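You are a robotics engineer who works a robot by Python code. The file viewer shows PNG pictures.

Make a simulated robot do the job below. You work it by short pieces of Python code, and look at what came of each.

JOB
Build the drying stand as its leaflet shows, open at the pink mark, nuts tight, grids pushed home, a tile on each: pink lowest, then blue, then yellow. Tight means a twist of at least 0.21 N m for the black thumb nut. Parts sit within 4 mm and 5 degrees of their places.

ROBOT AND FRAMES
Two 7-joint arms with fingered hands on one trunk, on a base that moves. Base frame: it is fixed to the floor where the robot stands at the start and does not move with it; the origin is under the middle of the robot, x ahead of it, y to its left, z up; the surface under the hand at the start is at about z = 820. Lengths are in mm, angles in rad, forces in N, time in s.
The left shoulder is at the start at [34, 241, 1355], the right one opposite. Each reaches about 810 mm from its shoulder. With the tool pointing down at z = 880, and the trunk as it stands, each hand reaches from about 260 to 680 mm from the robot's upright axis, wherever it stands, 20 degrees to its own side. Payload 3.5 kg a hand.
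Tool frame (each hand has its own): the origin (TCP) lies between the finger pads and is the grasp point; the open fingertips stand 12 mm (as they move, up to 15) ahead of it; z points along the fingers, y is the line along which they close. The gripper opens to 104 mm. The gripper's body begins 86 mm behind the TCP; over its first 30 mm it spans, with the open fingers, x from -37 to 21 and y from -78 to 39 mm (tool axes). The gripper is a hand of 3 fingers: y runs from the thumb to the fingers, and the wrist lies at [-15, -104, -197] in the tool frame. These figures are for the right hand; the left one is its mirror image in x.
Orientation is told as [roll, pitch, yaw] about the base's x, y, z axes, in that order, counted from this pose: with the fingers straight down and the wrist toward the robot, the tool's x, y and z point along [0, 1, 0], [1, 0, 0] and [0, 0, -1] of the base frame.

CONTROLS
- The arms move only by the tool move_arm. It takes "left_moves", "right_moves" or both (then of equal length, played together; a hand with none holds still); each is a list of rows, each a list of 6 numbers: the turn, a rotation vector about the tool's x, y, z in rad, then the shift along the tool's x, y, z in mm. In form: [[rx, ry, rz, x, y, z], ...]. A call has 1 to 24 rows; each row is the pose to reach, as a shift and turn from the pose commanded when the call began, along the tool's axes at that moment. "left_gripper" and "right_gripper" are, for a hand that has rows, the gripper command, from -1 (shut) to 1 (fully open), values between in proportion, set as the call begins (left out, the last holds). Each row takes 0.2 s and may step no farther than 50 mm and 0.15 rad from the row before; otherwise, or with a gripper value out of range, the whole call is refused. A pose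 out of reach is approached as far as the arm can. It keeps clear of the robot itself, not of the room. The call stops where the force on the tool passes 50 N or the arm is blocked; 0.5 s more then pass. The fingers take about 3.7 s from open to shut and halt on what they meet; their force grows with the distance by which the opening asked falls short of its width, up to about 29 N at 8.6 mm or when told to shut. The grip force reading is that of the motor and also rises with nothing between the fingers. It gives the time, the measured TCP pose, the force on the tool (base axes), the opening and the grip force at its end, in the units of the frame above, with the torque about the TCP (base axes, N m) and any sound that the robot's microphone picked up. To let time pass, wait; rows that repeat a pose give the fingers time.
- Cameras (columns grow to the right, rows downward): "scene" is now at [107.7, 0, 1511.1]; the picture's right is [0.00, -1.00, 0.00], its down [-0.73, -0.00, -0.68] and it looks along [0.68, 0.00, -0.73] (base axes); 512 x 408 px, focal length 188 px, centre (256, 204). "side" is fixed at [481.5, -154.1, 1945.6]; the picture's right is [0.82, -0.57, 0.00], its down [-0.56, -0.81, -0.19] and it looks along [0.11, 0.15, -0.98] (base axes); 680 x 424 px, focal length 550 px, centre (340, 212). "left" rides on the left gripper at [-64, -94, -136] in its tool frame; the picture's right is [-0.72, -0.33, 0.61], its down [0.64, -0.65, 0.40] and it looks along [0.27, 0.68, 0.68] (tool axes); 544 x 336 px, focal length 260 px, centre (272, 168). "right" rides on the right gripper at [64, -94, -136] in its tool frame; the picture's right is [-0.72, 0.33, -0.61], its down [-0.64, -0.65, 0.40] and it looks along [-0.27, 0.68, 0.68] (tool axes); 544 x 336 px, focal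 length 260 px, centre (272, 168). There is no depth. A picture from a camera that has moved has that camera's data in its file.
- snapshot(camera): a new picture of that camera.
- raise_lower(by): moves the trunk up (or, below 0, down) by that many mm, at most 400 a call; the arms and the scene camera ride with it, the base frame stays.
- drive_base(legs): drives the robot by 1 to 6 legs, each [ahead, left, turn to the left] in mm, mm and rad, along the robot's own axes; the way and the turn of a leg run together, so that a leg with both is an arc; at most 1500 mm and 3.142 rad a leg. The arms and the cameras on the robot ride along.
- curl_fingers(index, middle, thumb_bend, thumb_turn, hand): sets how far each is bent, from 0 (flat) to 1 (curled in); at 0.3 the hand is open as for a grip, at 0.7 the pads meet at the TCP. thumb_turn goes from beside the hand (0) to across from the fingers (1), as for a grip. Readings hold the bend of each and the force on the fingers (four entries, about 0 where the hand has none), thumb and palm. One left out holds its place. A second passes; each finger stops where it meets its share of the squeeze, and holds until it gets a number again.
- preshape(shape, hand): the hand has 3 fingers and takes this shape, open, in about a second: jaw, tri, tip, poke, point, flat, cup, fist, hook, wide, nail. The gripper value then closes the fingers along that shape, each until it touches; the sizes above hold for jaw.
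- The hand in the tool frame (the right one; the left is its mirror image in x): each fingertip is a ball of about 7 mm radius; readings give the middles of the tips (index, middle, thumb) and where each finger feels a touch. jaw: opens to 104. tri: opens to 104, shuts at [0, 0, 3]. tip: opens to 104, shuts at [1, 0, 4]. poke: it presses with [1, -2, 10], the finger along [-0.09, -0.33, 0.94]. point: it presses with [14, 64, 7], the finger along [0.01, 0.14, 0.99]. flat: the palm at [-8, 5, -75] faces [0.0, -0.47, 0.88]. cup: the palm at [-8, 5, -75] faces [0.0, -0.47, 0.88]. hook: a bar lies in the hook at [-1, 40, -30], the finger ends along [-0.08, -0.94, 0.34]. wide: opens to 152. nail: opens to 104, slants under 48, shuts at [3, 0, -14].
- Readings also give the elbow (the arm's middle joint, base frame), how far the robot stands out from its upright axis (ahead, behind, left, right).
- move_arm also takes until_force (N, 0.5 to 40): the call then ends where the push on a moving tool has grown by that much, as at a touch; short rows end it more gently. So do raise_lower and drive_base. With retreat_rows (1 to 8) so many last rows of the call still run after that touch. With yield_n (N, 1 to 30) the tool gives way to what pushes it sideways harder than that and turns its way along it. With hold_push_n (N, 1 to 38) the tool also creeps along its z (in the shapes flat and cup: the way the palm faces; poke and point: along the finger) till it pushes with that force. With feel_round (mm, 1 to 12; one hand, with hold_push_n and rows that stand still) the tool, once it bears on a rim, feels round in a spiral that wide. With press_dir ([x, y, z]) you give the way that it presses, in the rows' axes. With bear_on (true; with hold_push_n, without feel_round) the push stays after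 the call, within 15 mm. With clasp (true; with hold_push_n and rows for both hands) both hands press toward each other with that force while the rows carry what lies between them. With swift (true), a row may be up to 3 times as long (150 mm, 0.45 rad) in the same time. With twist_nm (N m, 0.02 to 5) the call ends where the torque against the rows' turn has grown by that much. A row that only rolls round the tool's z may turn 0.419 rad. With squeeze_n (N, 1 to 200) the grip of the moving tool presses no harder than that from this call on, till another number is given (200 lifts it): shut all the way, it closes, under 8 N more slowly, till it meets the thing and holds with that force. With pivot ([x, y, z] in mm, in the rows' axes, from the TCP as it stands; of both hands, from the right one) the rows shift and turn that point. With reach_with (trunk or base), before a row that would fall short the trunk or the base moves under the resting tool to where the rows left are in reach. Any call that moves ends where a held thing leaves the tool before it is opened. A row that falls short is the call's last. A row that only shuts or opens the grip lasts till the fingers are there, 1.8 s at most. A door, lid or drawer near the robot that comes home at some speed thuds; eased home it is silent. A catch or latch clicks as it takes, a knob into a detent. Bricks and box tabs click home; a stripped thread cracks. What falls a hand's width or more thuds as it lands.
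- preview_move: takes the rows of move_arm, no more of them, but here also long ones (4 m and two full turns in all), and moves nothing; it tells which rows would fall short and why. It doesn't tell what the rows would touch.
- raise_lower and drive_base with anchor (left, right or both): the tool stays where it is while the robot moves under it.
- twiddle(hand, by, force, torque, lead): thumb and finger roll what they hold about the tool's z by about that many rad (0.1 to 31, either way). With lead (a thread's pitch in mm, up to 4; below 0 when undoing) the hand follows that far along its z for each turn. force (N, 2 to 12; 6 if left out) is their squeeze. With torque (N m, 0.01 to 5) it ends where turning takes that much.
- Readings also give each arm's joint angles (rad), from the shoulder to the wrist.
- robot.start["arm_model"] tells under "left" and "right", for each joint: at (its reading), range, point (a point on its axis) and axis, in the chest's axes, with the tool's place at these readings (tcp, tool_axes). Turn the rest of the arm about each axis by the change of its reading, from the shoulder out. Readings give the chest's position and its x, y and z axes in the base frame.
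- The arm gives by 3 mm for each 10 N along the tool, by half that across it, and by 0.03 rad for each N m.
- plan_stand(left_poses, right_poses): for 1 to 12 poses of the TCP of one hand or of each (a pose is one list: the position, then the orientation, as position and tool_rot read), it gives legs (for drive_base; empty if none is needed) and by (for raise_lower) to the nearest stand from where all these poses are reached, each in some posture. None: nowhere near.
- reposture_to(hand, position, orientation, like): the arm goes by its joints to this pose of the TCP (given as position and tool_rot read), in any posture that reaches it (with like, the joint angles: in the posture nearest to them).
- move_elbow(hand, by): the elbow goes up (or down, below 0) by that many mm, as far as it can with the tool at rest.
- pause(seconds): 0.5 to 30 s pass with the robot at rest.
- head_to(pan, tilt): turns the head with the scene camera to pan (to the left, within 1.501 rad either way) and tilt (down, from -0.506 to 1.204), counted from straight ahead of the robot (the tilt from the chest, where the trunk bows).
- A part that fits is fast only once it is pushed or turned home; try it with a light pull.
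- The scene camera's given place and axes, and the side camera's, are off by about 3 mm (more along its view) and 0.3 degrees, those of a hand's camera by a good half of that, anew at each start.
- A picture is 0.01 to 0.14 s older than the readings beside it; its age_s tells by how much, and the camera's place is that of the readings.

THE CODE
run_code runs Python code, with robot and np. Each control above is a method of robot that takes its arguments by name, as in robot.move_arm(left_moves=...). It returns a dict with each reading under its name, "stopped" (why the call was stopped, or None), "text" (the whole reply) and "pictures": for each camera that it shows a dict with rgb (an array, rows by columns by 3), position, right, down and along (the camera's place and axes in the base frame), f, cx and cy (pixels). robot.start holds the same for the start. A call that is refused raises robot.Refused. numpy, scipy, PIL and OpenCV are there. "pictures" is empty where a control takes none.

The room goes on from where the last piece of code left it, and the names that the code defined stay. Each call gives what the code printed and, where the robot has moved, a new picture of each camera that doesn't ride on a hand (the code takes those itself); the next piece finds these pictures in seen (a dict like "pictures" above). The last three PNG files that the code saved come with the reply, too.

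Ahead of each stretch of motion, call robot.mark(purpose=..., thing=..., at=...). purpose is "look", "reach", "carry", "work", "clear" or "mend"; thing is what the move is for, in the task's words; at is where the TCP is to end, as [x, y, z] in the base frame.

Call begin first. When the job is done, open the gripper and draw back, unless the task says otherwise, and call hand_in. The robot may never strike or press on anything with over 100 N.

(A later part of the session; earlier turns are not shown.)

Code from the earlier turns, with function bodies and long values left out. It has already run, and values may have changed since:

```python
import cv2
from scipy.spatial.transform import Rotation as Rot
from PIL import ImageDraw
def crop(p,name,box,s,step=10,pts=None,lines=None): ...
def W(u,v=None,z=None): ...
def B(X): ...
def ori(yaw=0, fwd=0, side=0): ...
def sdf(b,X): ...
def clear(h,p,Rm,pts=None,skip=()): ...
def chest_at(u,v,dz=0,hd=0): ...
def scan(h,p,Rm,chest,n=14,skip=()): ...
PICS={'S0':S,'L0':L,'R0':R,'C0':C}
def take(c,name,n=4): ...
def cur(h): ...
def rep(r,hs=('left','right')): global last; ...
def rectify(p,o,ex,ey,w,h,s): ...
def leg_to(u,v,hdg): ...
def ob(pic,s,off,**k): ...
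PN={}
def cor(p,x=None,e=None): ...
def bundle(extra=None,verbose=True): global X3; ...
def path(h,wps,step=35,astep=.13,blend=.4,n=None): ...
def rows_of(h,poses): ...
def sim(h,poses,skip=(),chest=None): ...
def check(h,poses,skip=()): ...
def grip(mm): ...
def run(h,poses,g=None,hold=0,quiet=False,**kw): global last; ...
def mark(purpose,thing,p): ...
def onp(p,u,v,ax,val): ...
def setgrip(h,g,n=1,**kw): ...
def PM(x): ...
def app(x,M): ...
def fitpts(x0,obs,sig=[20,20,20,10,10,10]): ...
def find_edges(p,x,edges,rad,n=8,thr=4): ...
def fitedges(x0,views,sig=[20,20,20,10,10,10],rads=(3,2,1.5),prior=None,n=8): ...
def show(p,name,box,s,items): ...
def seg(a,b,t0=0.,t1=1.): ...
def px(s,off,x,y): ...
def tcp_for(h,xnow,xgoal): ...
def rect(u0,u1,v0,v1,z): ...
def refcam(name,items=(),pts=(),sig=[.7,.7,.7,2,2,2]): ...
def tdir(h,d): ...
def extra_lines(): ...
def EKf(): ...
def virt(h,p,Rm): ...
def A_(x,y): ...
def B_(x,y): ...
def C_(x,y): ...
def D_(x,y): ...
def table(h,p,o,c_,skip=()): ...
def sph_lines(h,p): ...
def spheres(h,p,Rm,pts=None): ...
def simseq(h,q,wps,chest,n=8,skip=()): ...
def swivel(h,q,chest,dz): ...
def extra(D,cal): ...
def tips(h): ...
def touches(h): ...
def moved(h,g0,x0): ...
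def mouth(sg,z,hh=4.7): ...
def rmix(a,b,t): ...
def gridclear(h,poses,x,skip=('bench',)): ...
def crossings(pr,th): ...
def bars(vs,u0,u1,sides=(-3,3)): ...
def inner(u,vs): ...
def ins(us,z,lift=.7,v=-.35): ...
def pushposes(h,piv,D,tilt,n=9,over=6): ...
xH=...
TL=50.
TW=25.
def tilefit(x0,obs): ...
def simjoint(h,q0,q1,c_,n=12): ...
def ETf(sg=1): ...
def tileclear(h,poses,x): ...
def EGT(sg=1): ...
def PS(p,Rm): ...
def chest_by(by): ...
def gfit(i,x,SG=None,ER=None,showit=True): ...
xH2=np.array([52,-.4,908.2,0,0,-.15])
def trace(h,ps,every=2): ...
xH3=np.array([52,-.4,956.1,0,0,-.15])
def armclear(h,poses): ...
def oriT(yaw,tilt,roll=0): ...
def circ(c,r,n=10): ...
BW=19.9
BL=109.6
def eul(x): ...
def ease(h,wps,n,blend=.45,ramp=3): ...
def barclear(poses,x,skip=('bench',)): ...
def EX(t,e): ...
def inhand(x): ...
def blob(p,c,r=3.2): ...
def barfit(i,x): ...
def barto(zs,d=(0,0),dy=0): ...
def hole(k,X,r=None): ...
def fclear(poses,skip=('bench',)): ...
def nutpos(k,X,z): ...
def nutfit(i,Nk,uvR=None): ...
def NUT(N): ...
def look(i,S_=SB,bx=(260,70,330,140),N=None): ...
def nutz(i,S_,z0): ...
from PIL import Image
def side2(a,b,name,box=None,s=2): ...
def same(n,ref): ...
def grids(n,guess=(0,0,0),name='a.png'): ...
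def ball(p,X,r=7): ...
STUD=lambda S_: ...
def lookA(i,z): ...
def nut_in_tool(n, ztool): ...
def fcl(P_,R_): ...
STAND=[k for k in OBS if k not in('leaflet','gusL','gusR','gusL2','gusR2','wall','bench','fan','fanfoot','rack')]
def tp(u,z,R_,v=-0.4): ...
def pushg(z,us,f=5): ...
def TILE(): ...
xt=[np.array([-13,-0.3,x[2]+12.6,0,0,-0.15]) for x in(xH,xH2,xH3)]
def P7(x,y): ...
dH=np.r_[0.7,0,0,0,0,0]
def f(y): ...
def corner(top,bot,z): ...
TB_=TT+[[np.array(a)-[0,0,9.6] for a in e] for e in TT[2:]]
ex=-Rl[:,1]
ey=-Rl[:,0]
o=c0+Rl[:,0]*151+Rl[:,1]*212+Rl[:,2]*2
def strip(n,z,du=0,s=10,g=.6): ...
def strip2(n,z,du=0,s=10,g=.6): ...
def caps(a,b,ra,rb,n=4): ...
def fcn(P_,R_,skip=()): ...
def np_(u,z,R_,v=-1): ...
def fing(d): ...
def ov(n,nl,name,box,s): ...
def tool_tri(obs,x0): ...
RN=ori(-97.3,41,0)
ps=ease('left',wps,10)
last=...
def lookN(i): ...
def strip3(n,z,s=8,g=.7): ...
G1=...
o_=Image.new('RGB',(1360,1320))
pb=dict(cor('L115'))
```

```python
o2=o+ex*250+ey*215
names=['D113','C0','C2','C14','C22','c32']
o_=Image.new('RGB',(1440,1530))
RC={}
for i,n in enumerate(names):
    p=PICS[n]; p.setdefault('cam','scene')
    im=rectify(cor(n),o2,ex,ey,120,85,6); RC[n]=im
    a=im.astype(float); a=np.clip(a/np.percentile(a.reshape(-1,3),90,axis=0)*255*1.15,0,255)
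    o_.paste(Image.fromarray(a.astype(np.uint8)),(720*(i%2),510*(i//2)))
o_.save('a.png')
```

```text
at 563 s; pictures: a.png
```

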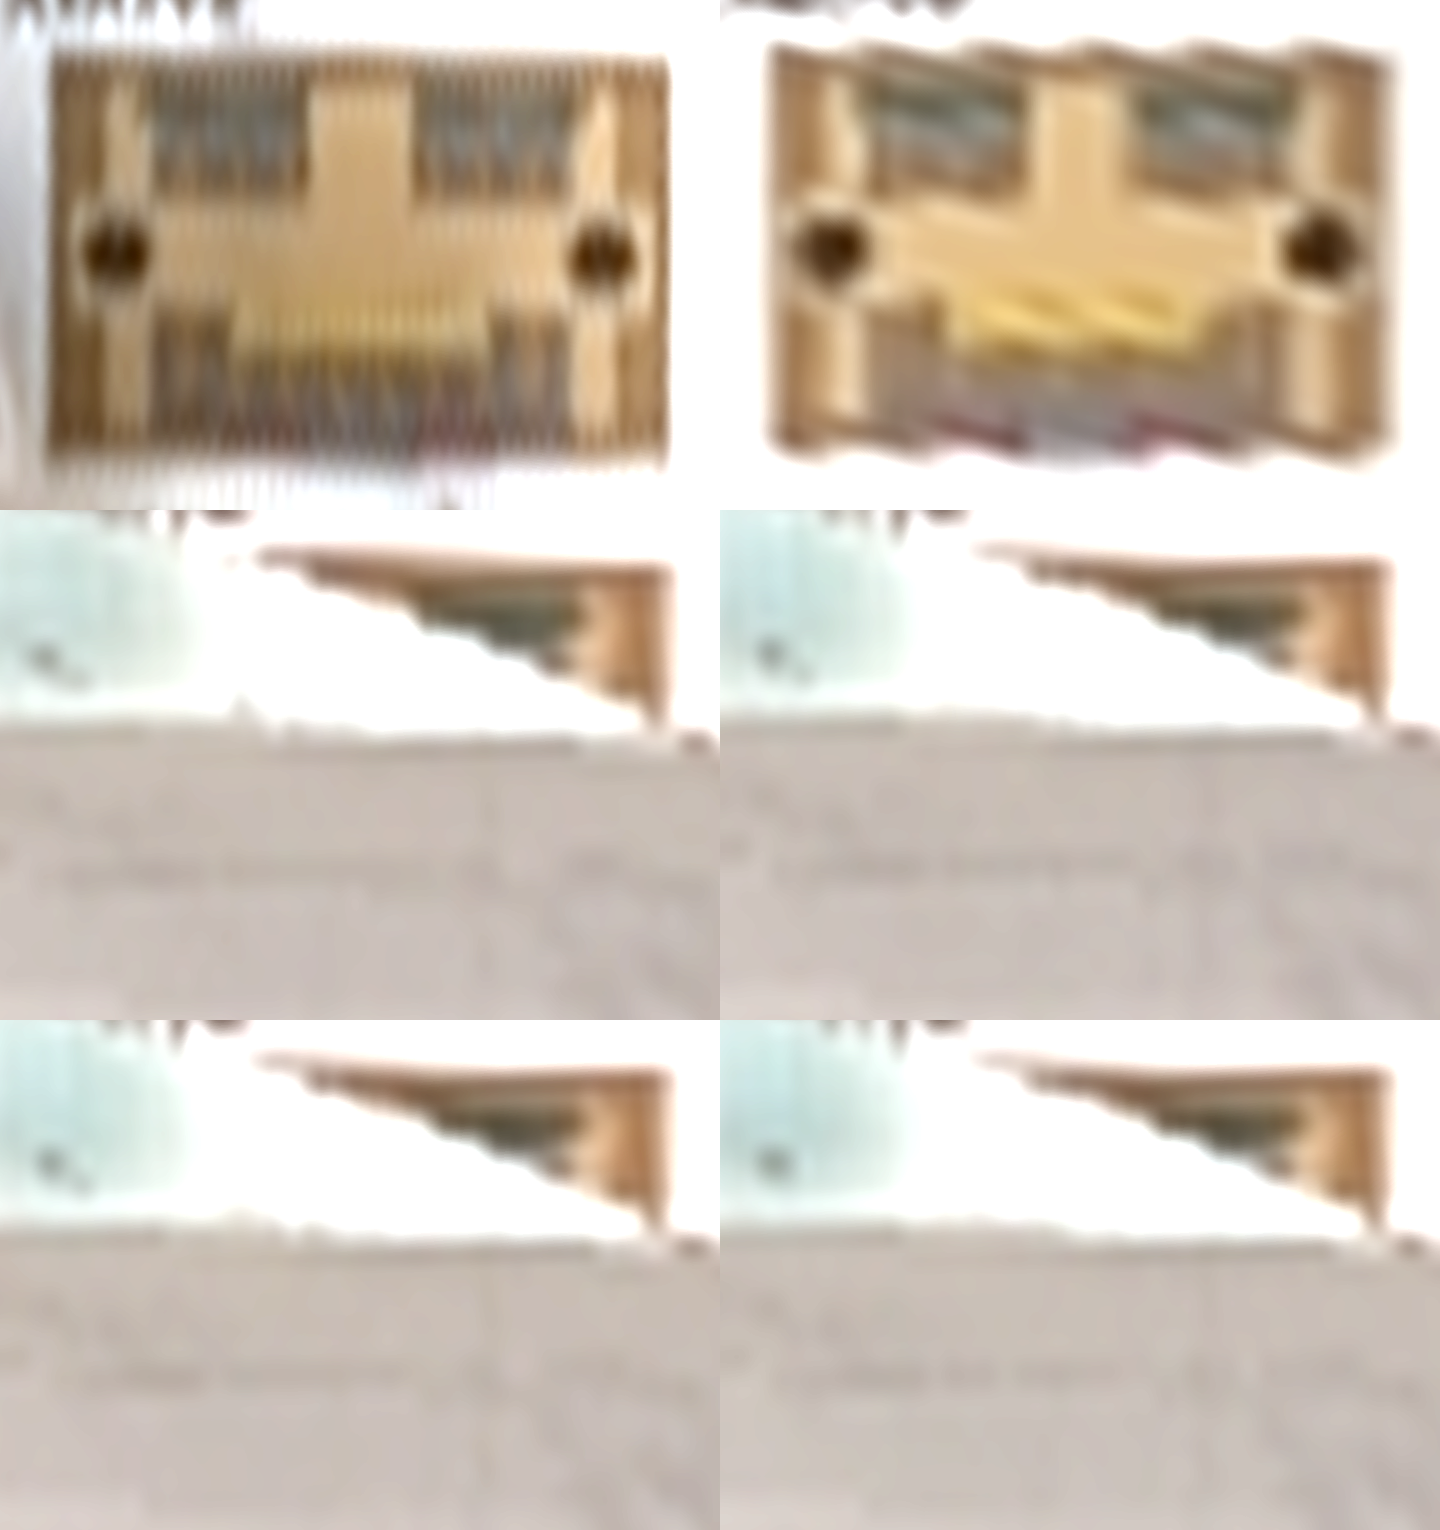

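```python
print(BW,BL,TW,TL)
def centroid(g,x,y,r=42):
    for _ in range(5):
        Y,X=np.mgrid[:g.shape[0],:g.shape[1]]; m=np.hypot(X-x,Y-y)<r; bg=np.percentile(g[m],92); w=np.clip(bg*.75-g,0,None)*m; x,y=(X*w).sum()/w.sum(),(Y*w).sum()/w.sum()
    return np.array([x,y])
PR={}
def plot(curves,xs,name,W_=1300,H_=420):
    im=Image.new('RGB',(W_,H_),'white'); d=ImageDraw.Draw(im); X=(xs-xs[0])/(xs[-1]-xs[0])*W_
    for t in range(int(np.ceil(xs[0]/5))*5,int(xs[-1]),5):
        x=(t-xs[0])/(xs[-1]-xs[0])*W_; d.line([(x,0),(x,H_)],fill=(220,220,220)); d.text((x+1,0),str(t),fill='black')
    for c,col in curves: d.line(list(zip(X,H_-c*H_/255)),fill=col,width=2)
    return im
o_=Image.new('RGB',(1300,1680)); 
for j,n in enumerate(('D113','C0')):
    im=RC[n].astype(np.float32); g=im.mean(2); a=centroid(g,116,250); b=centroid(g,602,252); s=np.linalg.norm(b-a)/179.7; e1=(b-a)/np.linalg.norm(b-a); e2_=np.array([-e1[1],e1[0]]); c=(a+b)/2
    xs=np.arange(-120,120,.25); ys=np.arange(-85,85,.25); Q=c+s*(xs[None,:,None]*e1+ys[:,None,None]*e2_)
    J=cv2.remap(im,Q[...,0].astype(np.float32),Q[...,1].astype(np.float32),cv2.INTER_LINEAR); PR[n]=J
    m=np.abs(xs)<43; pt=J[:,m&(np.abs(xs)>24)].mean(1); pt2=J[:,m].mean(1); pb_=J[:,(np.abs(xs)>55)&(np.abs(xs)<72)].mean(1); ph=J[(ys>27)&(ys<35)].mean(0)
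    yl=lambda p:(p[:,0]+p[:,1])/2-p[:,2]
    o_.paste(plot([(pt2[:,0]*1.5,'red'),(pt2[:,1]*1.5,'green'),(pt2[:,2]*1.5,'blue'),(yl(pt2)*3,'orange'),(pb_[:,0]*1.5,'black'),(yl(pb_)*3,'gray')],ys,''),(0,840*j))
    o_.paste(plot([(ph[:,0]*1.5,'red'),(ph[:,1]*1.5,'green'),(ph[:,2]*1.5,'blue'),(yl(ph)*3,'orange')],xs,''),(0,840*j+420))
o_.save('a.png')
```

```text
19.9 109.6 25.0 50.0
at 563 s; pictures: a.png
```

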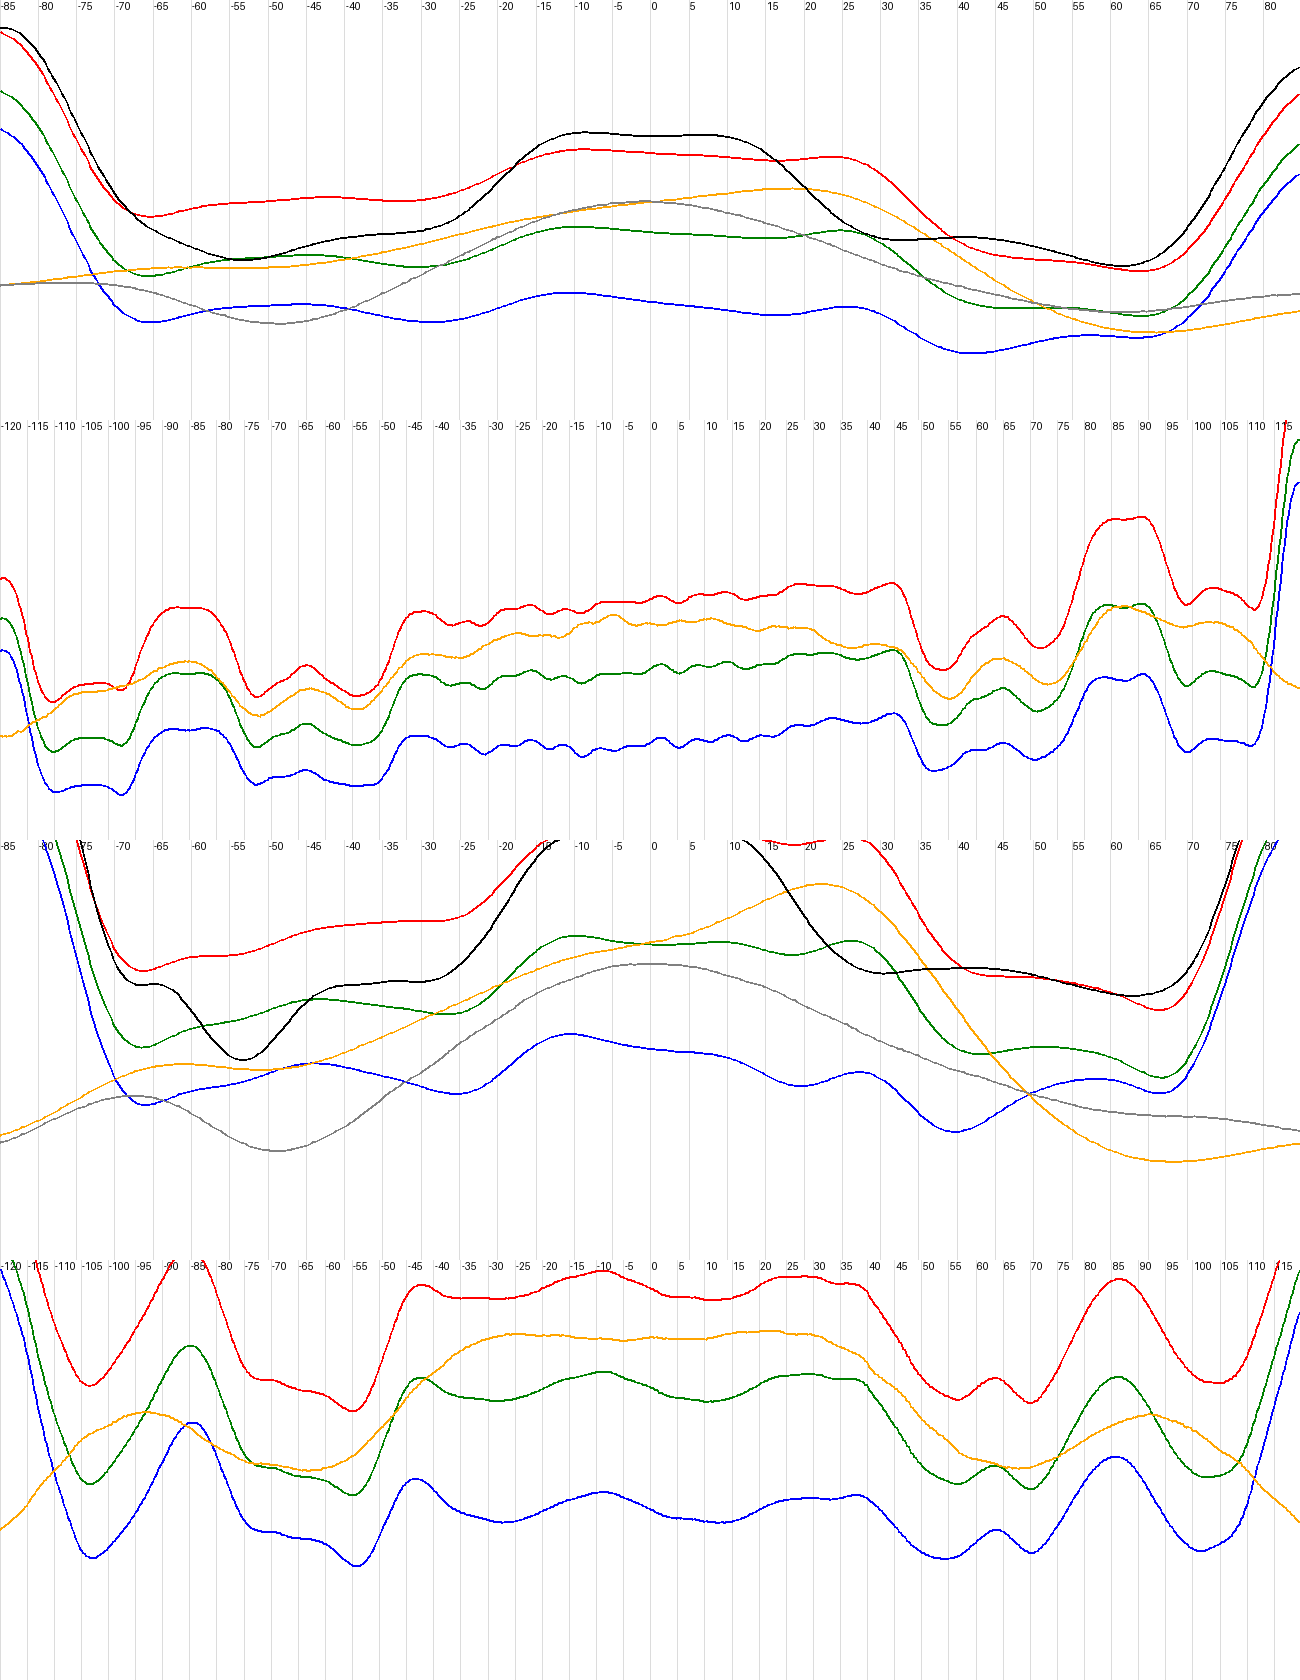

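```python
last=robot.curl_fingers(index=0.0,hand='left'); rep(last,('left',)); print(last['left_fingertips'],tips('left'))
lookN(116)
```

```text
t 564.7 stopped None chest [-518.5    23.36 1276.9 ] []
  left tcp [-93.06  -1.94 936.5 ] rpy [  0.03 -38.83 -97.09] F [-0.43  0.39 -0.1 ] T [-0.01 -0.02  0.01] gap 61.1 gf 0.1 ff [0.0, 0.0, 0.0, 0.0, 0.1, 0.0]
    q [1.176, 0.457, -1.606, 1.902, 0.531, -0.806, -0.201] elbow [-246.54  375.15 1144.5 ] clear (22, 'leaflet', 'fore')
[[-7.2, 40.3, 5.2], [10.2, 35.0, 3.6], [0.4, -35.4, 3.0]] [[-99.24 -41.03 924.83]
 [-86.29 -37.93 937.32]
 [-87.47  33.14 937.17]]
shift [[2.28, -16.01], [0.38, 0.26], [-0.03, -0.02], [-0.2, -0.04]]
at 565 s; pictures: scene, side, a.png, b.png
```

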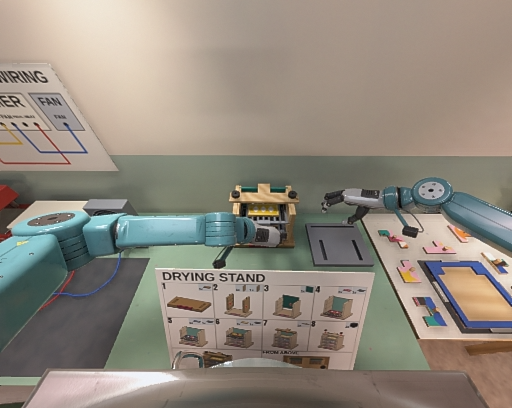

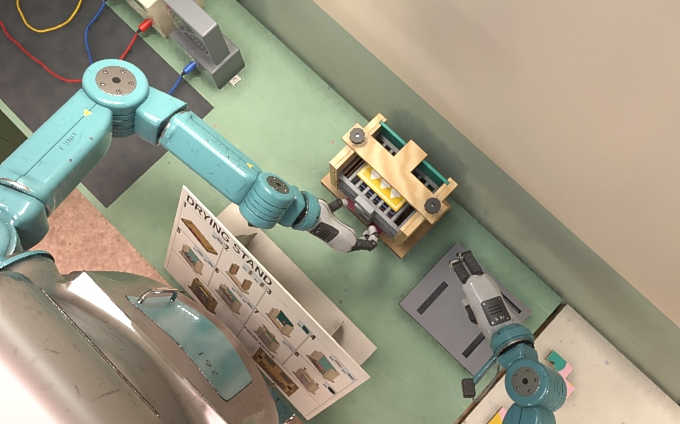

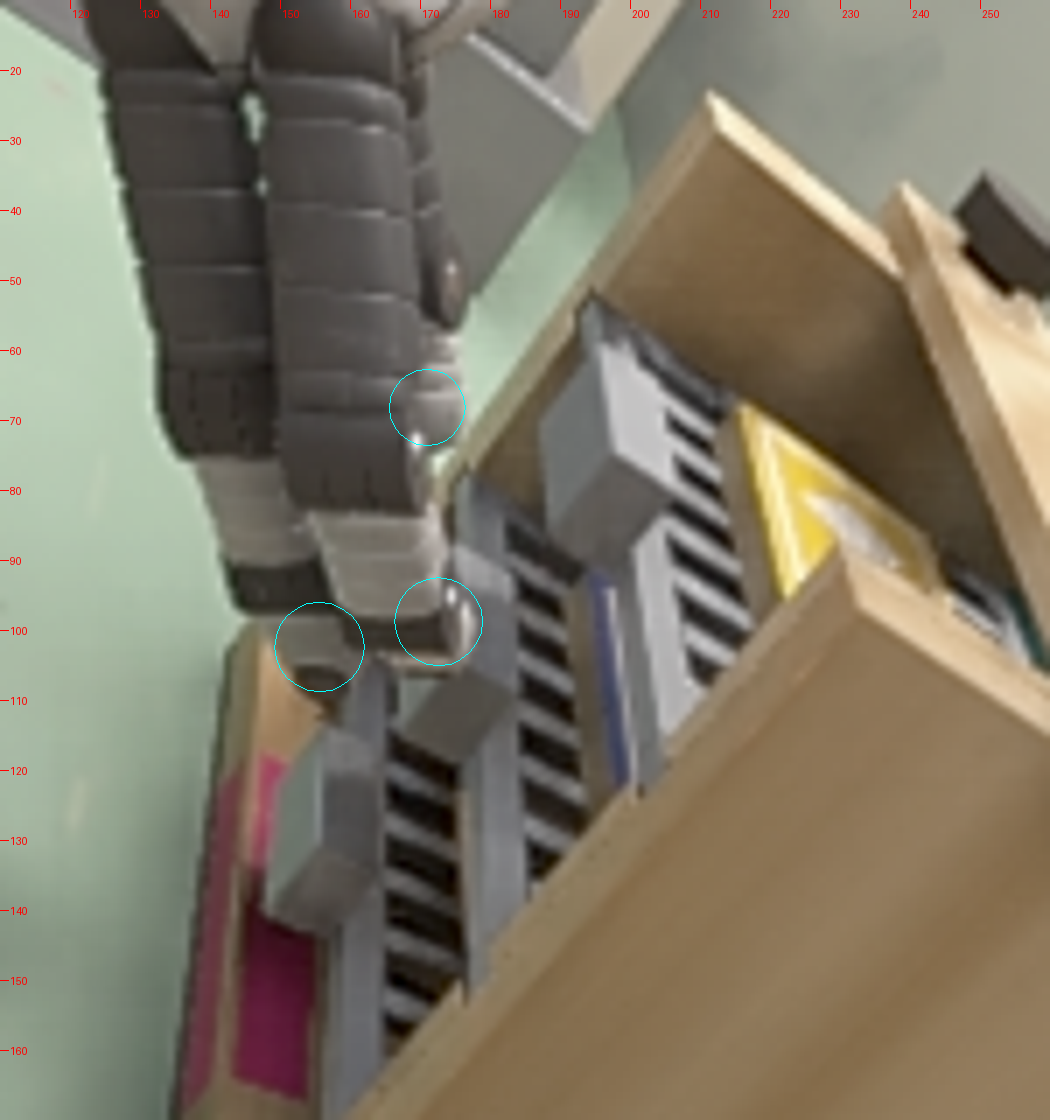

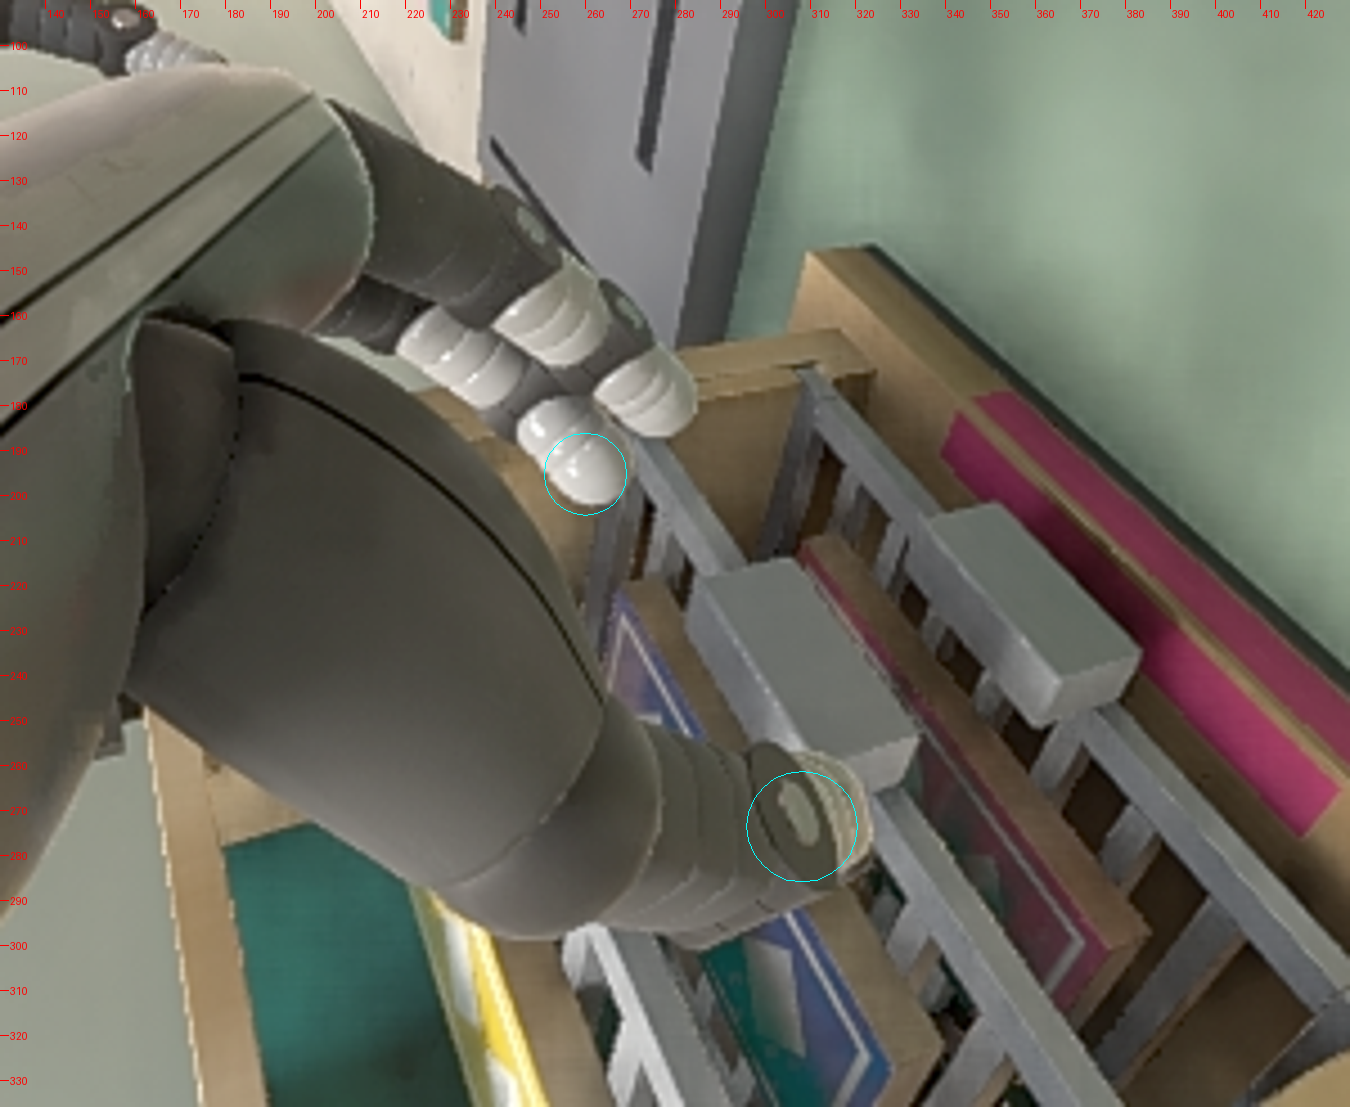

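```python
print(last['left_bend']); take('left','L117'); show(cor('L117'),'a.png',(130,90,430,336),3,[])
```

```text
[0.44, 0.49, 0.5, 1.0]
at 565 s; pictures: a.png
```

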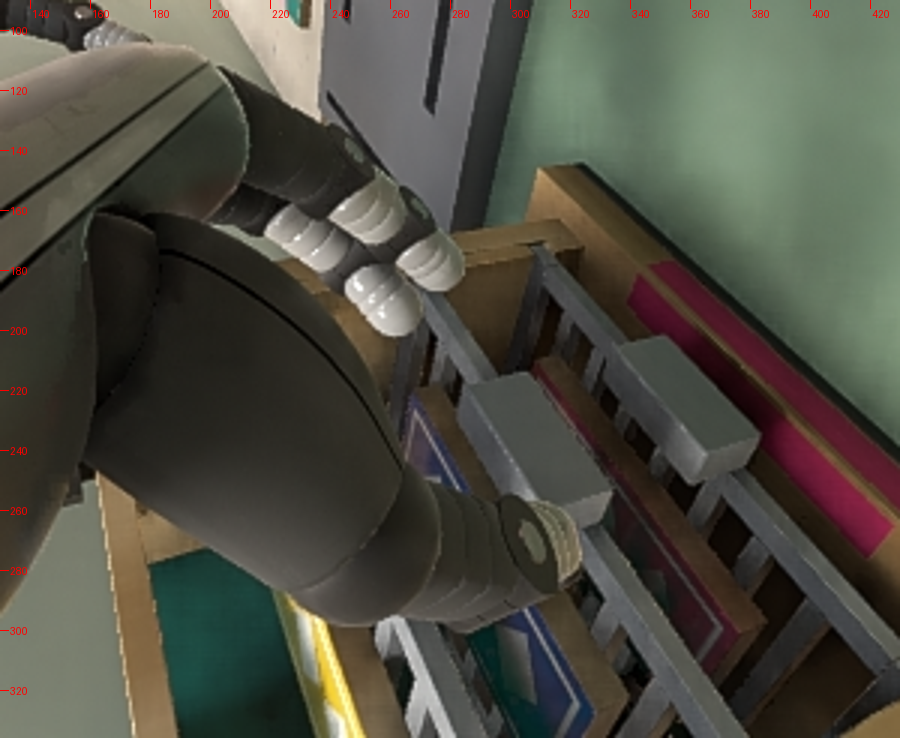

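```python
tM=np.array([10.2,35,3.6]); tT=np.array([0.4,-35.4,3.0])
RN1=ori(-97.8,40,0)
ps=ease('left',[(B(np_(-71,931,RN1)),RN1)],6); sim('left',ps,skip=STAND)
run('left',ps,until_force=3); print(last['left_bend'],last['left_fingertips'],tips('left'))
lookN(118)
```

```text
left rows 6 worst (21, 'leaflet', 'fore', 0) ikerr 0.1 q [ 1.18  0.45 -1.62  1.84  0.54 -0.75 -0.24] elbow [-245.74  369.26 1146.63]
t 566.4 stopped None chest [-518.48   23.46 1276.9 ] []
  left tcp [-77.51  -0.14 930.6 ] rpy [  0.11 -39.92 -97.79] F [-0.43  0.39  0.4 ] T [-0.01  0.   -0.04] gap 120.1 gf 0.0 ff [0.1, 0.0, 0.0, 0.0, 0.1, 0.0]
    q [1.187, 0.445, -1.616, 1.84, 0.548, -0.759, -0.243] elbow [-248.08  367.41 1146.2 ] clear (26, 'leaflet', 'fore')
[0.0, 0.49, 0.58, 0.99] [[-12.0, 95.0, -23.6], [10.2, 35.0, 3.6], [0.0, -34.8, 2.5]] [[-111.65  -92.64  932.63]
 [ -71.09  -36.2   931.21]
 [ -72.29   34.34  931.78]]
shift [[7.01, -5.86], [0.25, 0.32], [-0.05, -0.04], [-0.13, 0.07]]
at 566 s; pictures: scene, side, a.png, b.png
```

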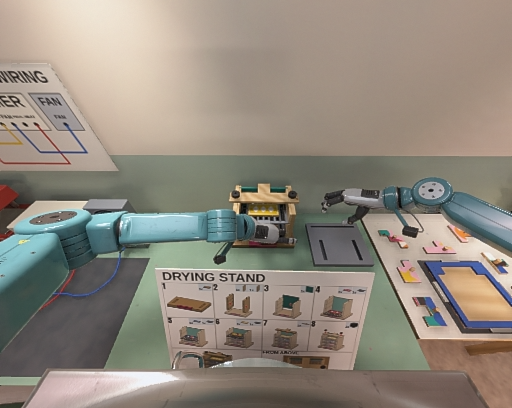

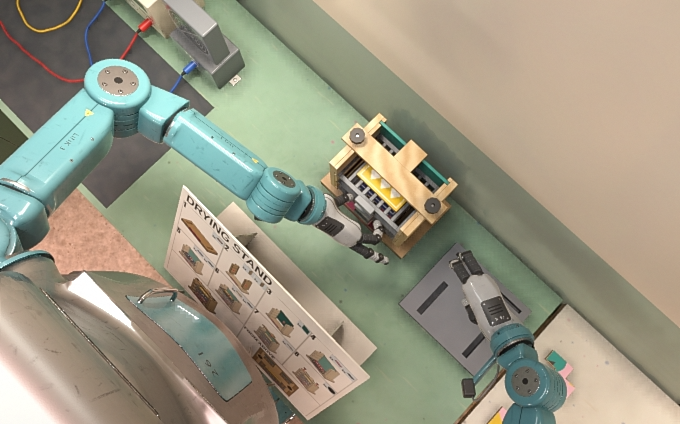

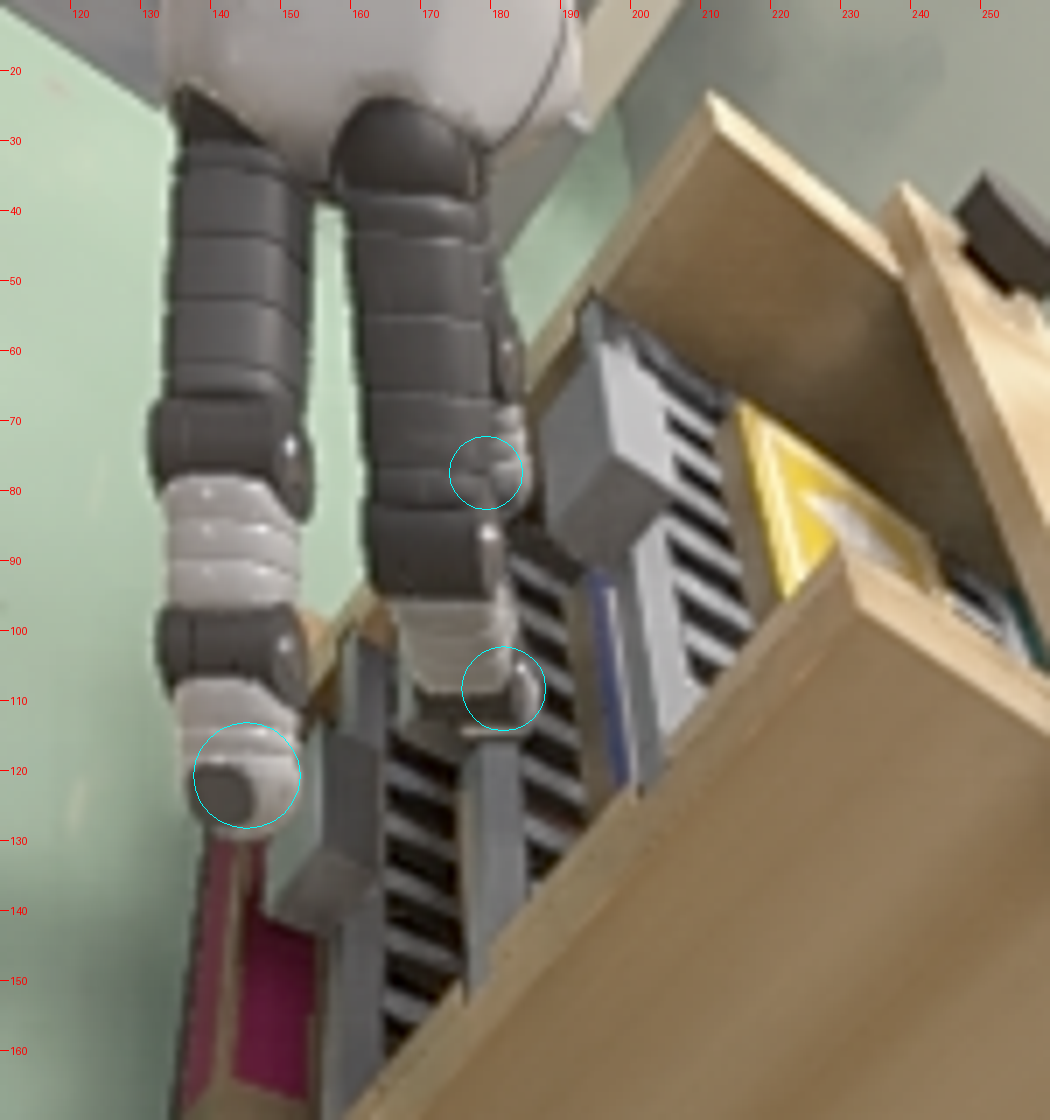

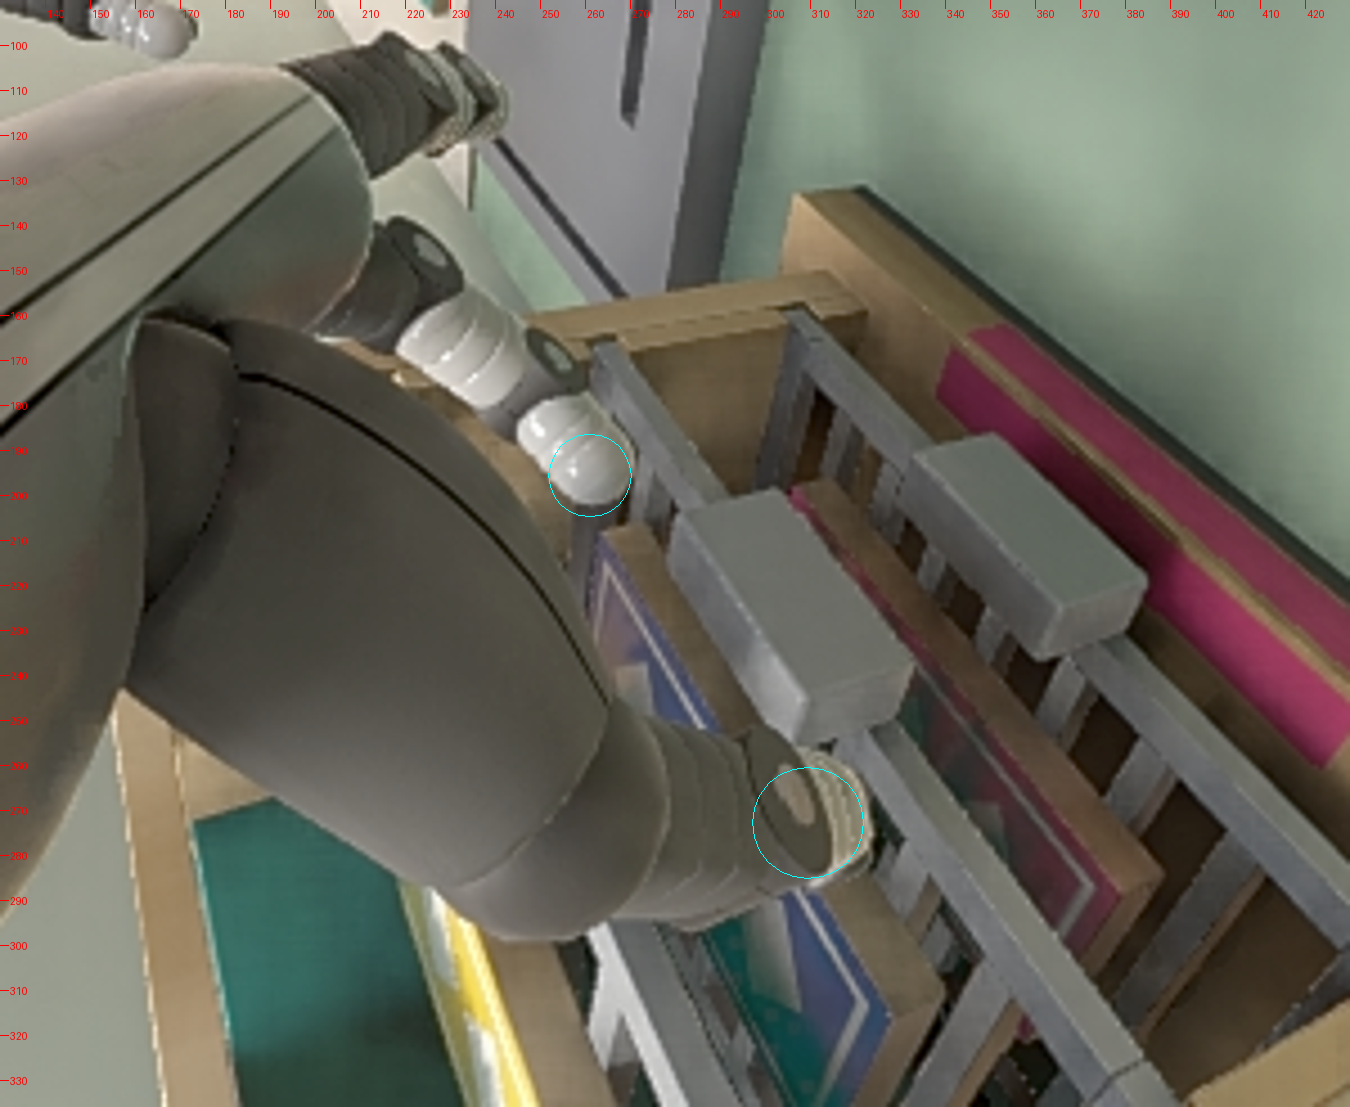

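```python
Ls=[k for k in PICS if k[0]=='L' and 'tcp' in PICS[k] and k[1:].isdigit() and int(k[1:])>=60 and k not in('L113',)]
CT=np.median([PICS[k]['tcp'][1].T@(cor(PICS[k])['position']-PICS[k]['tcp'][0]) for k in Ls],0)
MT=Rot.from_matrix([PICS[k]['tcp'][1].T@np.stack([cor(PICS[k])[a] for a in('right','down','along')],1) for k in Ls]).mean().as_matrix(); print(CT)
G2=[seg([-114.6,42,3],[-114.6,66,3]),seg([-114.6,42,-3],[-114.6,66,-3]),seg([-114.6,-24,-3],[-114.6,-50,-3]),seg([-127,-18,-3],[-127,18,-3]),seg([-127,19.5,-2],[-127,19.5,15]),seg([-127,-19.5,-2],[-127,-19.5,15]),seg([-127,-18,16.6],[-127,18,16.6]),seg([-115,-18,16.6],[-115,18,16.6]),seg([-126,19.5,-3],[-116,19.5,-3]),seg([-106.6,41,3],[-106.6,46,3]),seg([-104,51,3],[-95,51,3])]
TE=[seg([-25,-48,0],[-25,-5,0]),seg([-25,36,0],[-25,49,0]),seg([-25,40,-9.6],[-25,49,-9.6]),seg([-24,50,0],[-10,50,0]),seg([-24,-50,0],[0,-50,0]),seg([-25,50,-1],[-25,50,-9]),seg([-25,-50,-1],[-25,-50,-9])]
def rel(n,xg,x0,G=G2,T=TE):
    PN.pop(n,None); refcam(n,[(xg,G)],sig=[2.5,2.5,2.5,2,2,2]); q=cor(n)
    Rt=np.stack([q[a] for a in('right','down','along')],1)@MT.T; Pt=q['position']-Rt@CT
    tt=B(np.array(last['left_fingertips'])@Rt.T+Pt); print('true tips',tt[1:].round(1).tolist(),'true-read',(B(Pt)-B(cur('left')[0])).round(1))
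    x=fitedges(x0,[(q,T)],sig=[10,10,.05,.05,.05,5],rads=(3,2,1.5))
    pb=dict(q); pb['rgb']=np.clip((q['rgb']/255.)**.7*255,0,255).astype(np.uint8)
    show(pb,'b.png',(220,140,400,336),6,[(xg,G),(x,T)]); return x,B(Pt)-B(cur('left')[0])
xb2,dd=rel('L118',xH2+dH,np.array([-15.4,-1,920.8,0,0,0]))
xp1,_=rel('L118',xH+dH,np.array([-12,-3,872.9,0,0,0]),G1,[seg([-25,-48,0],[-25,48,0]),seg([-25,-48,-9.6],[-25,48,-9.6]),seg([-24,50,0],[-10,50,0]),seg([-24,50,-9.6],[0,50,-9.6]),seg([-25,-50,-1],[-25,-50,-9])])
xb2,dd=rel('L118',xH2+dH,xb2)
```

```text
[ -62.16  -91.27 -133.88]
cam L118 [-0.78  0.97 -0.03 -0.16 -1.23 -1.51] n 86 rms 0.51
true tips [[-70.4, -37.0, 932.8], [-71.7, 33.5, 933.3]] true-read [ 0.6 -0.8  1.5]
edge fit [-15.45  -0.6  920.8    0.01   0.01   0.16] sd [0.18 0.12 0.05 0.05 0.05 0.17] n 47 rms 0.98
cam L118 [ 0.57  1.73  1.38  0.24 -1.87 -1.14] n 73 rms 0.79
true tips [[-69.2, -37.1, 931.2], [-70.4, 33.4, 931.7]] true-read [ 1.9 -0.9 -0. ]
edge fit [-10.19  -3.73 872.9   -0.     0.01  -2.03] sd [0.21 0.11 0.05 0.05 0.05 0.31] n 35 rms 0.8
cam L118 [-0.78  0.97 -0.03 -0.16 -1.23 -1.51] n 86 rms 0.51
true tips [[-70.4, -37.0, 932.8], [-71.7, 33.5, 933.3]] true-read [ 0.6 -0.8  1.5]
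edge fit [-15.44  -0.59 920.8    0.03   0.02   0.18] sd [0.18 0.12 0.05 0.05 0.05 0.17] n 47 rms 0.97
at 566 s; pictures: b.png
```

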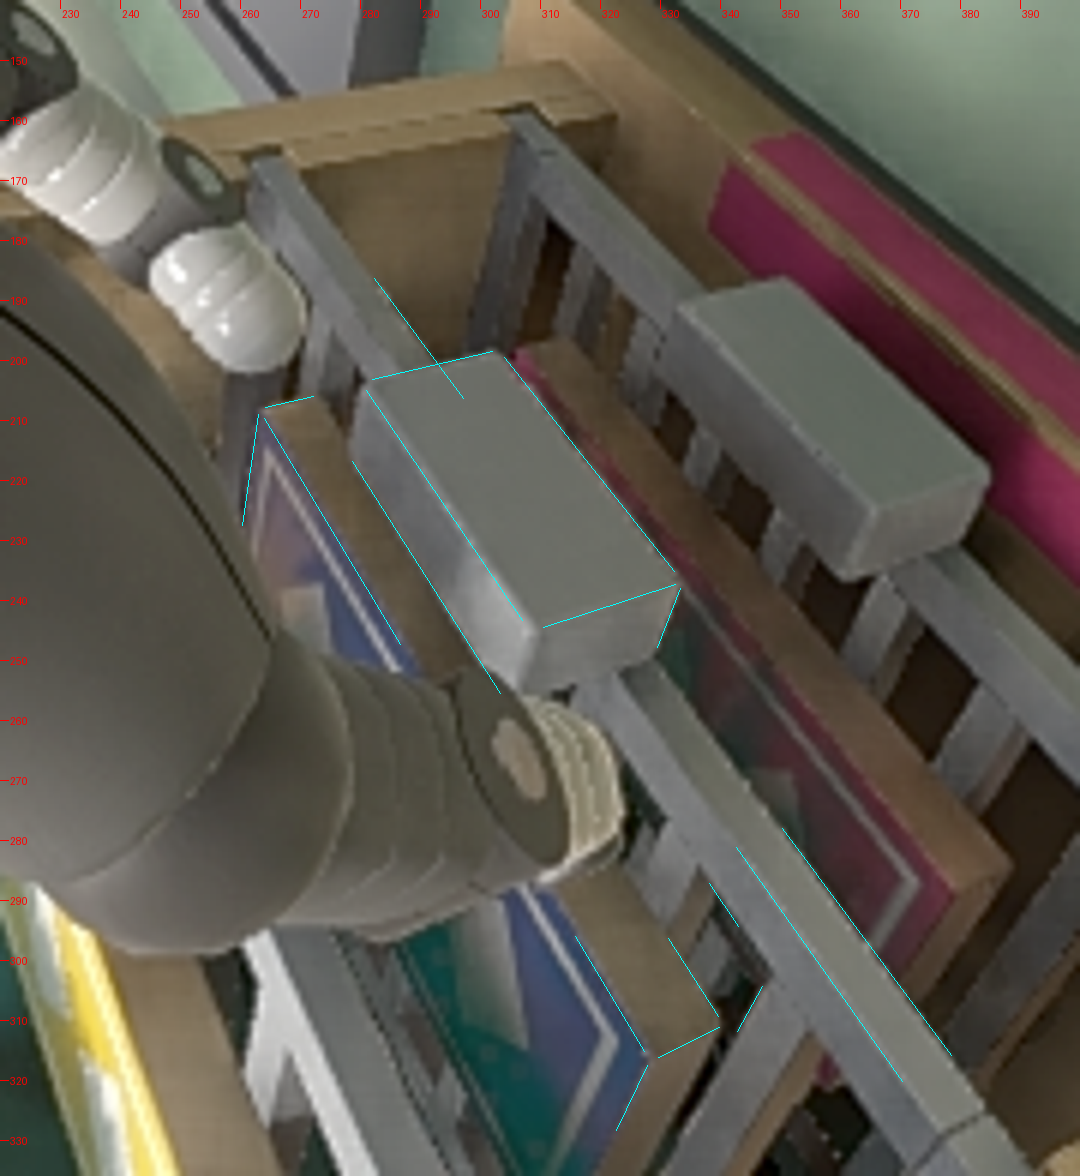

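```python
tT=np.array([0,-34.8,2.5]); tm=(tM+tT)/2
def mid():
    P_,R_=cur('left'); return B(P_+R_@tm)
def mp(X,R_): return W(np.array(X,float))-R_@tm
RN=ori(-98.8,43,0); m0=mid()
ps=ease('left',[(B(mp(m0+[12,0.5,-8],RN)),ori(-98.6,42,0)),(B(mp(m0+[19.5,0.8,-10.5],RN)),RN)],6); sim('left',ps,skip=STAND)
run('left',ps,until_force=2.5); print(last['left_fingertips'],tips('left'))
lookN(119); xb2,dd=rel('L119',xH2+dH,xb2)
```

```text
left rows 6 worst (25, 'leaflet', 'fore', 1) ikerr 0.1 q [ 1.17  0.43 -1.63  1.76  0.5  -0.7  -0.28] elbow [-245.98  364.71 1142.46]
t 568.1 stopped None chest [-518.5    23.36 1276.9 ] []
  left tcp [-56.08  -0.53 919.4 ] rpy [  0.2  -43.05 -98.79] F [ 0.63 -0.43  0.2 ] T [ 0.04 -0.03  0.04] gap 120.1 gf 0.0 ff [0.0, 0.1, 0.0, 0.0, 0.0, 0.0]
    q [1.173, 0.428, -1.628, 1.759, 0.504, -0.698, -0.283] elbow [-245.96  363.21 1143.2 ] clear (9, 'hand3', 'thumb')
[[-12.0, 95.0, -23.6], [10.2, 35.0, 3.6], [0.0, -34.8, 2.5]] [[-91.46 -92.57 918.32]
 [-50.16 -36.68 919.87]
 [-50.48  33.86 921.32]]
shift [[-0.1, -2.87], [0.25, 0.29], [-0.07, -0.01], [-0.13, 0.03]]
cam L119 [-1.16  0.86 -0.67 -0.45 -0.43  0.89] n 85 rms 0.5
true tips [[-50.8, -37.1, 921.4], [-51.0, 33.4, 922.8]] true-read [-0.6 -0.4  1.5]
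edge fit [-13.86  -0.05 920.78   0.15   0.02   2.47] sd [0.22 0.17 0.06 0.15 0.05 0.18] n 48 rms 0.76
at 568 s; pictures: scene, side, a.png, b.png
```

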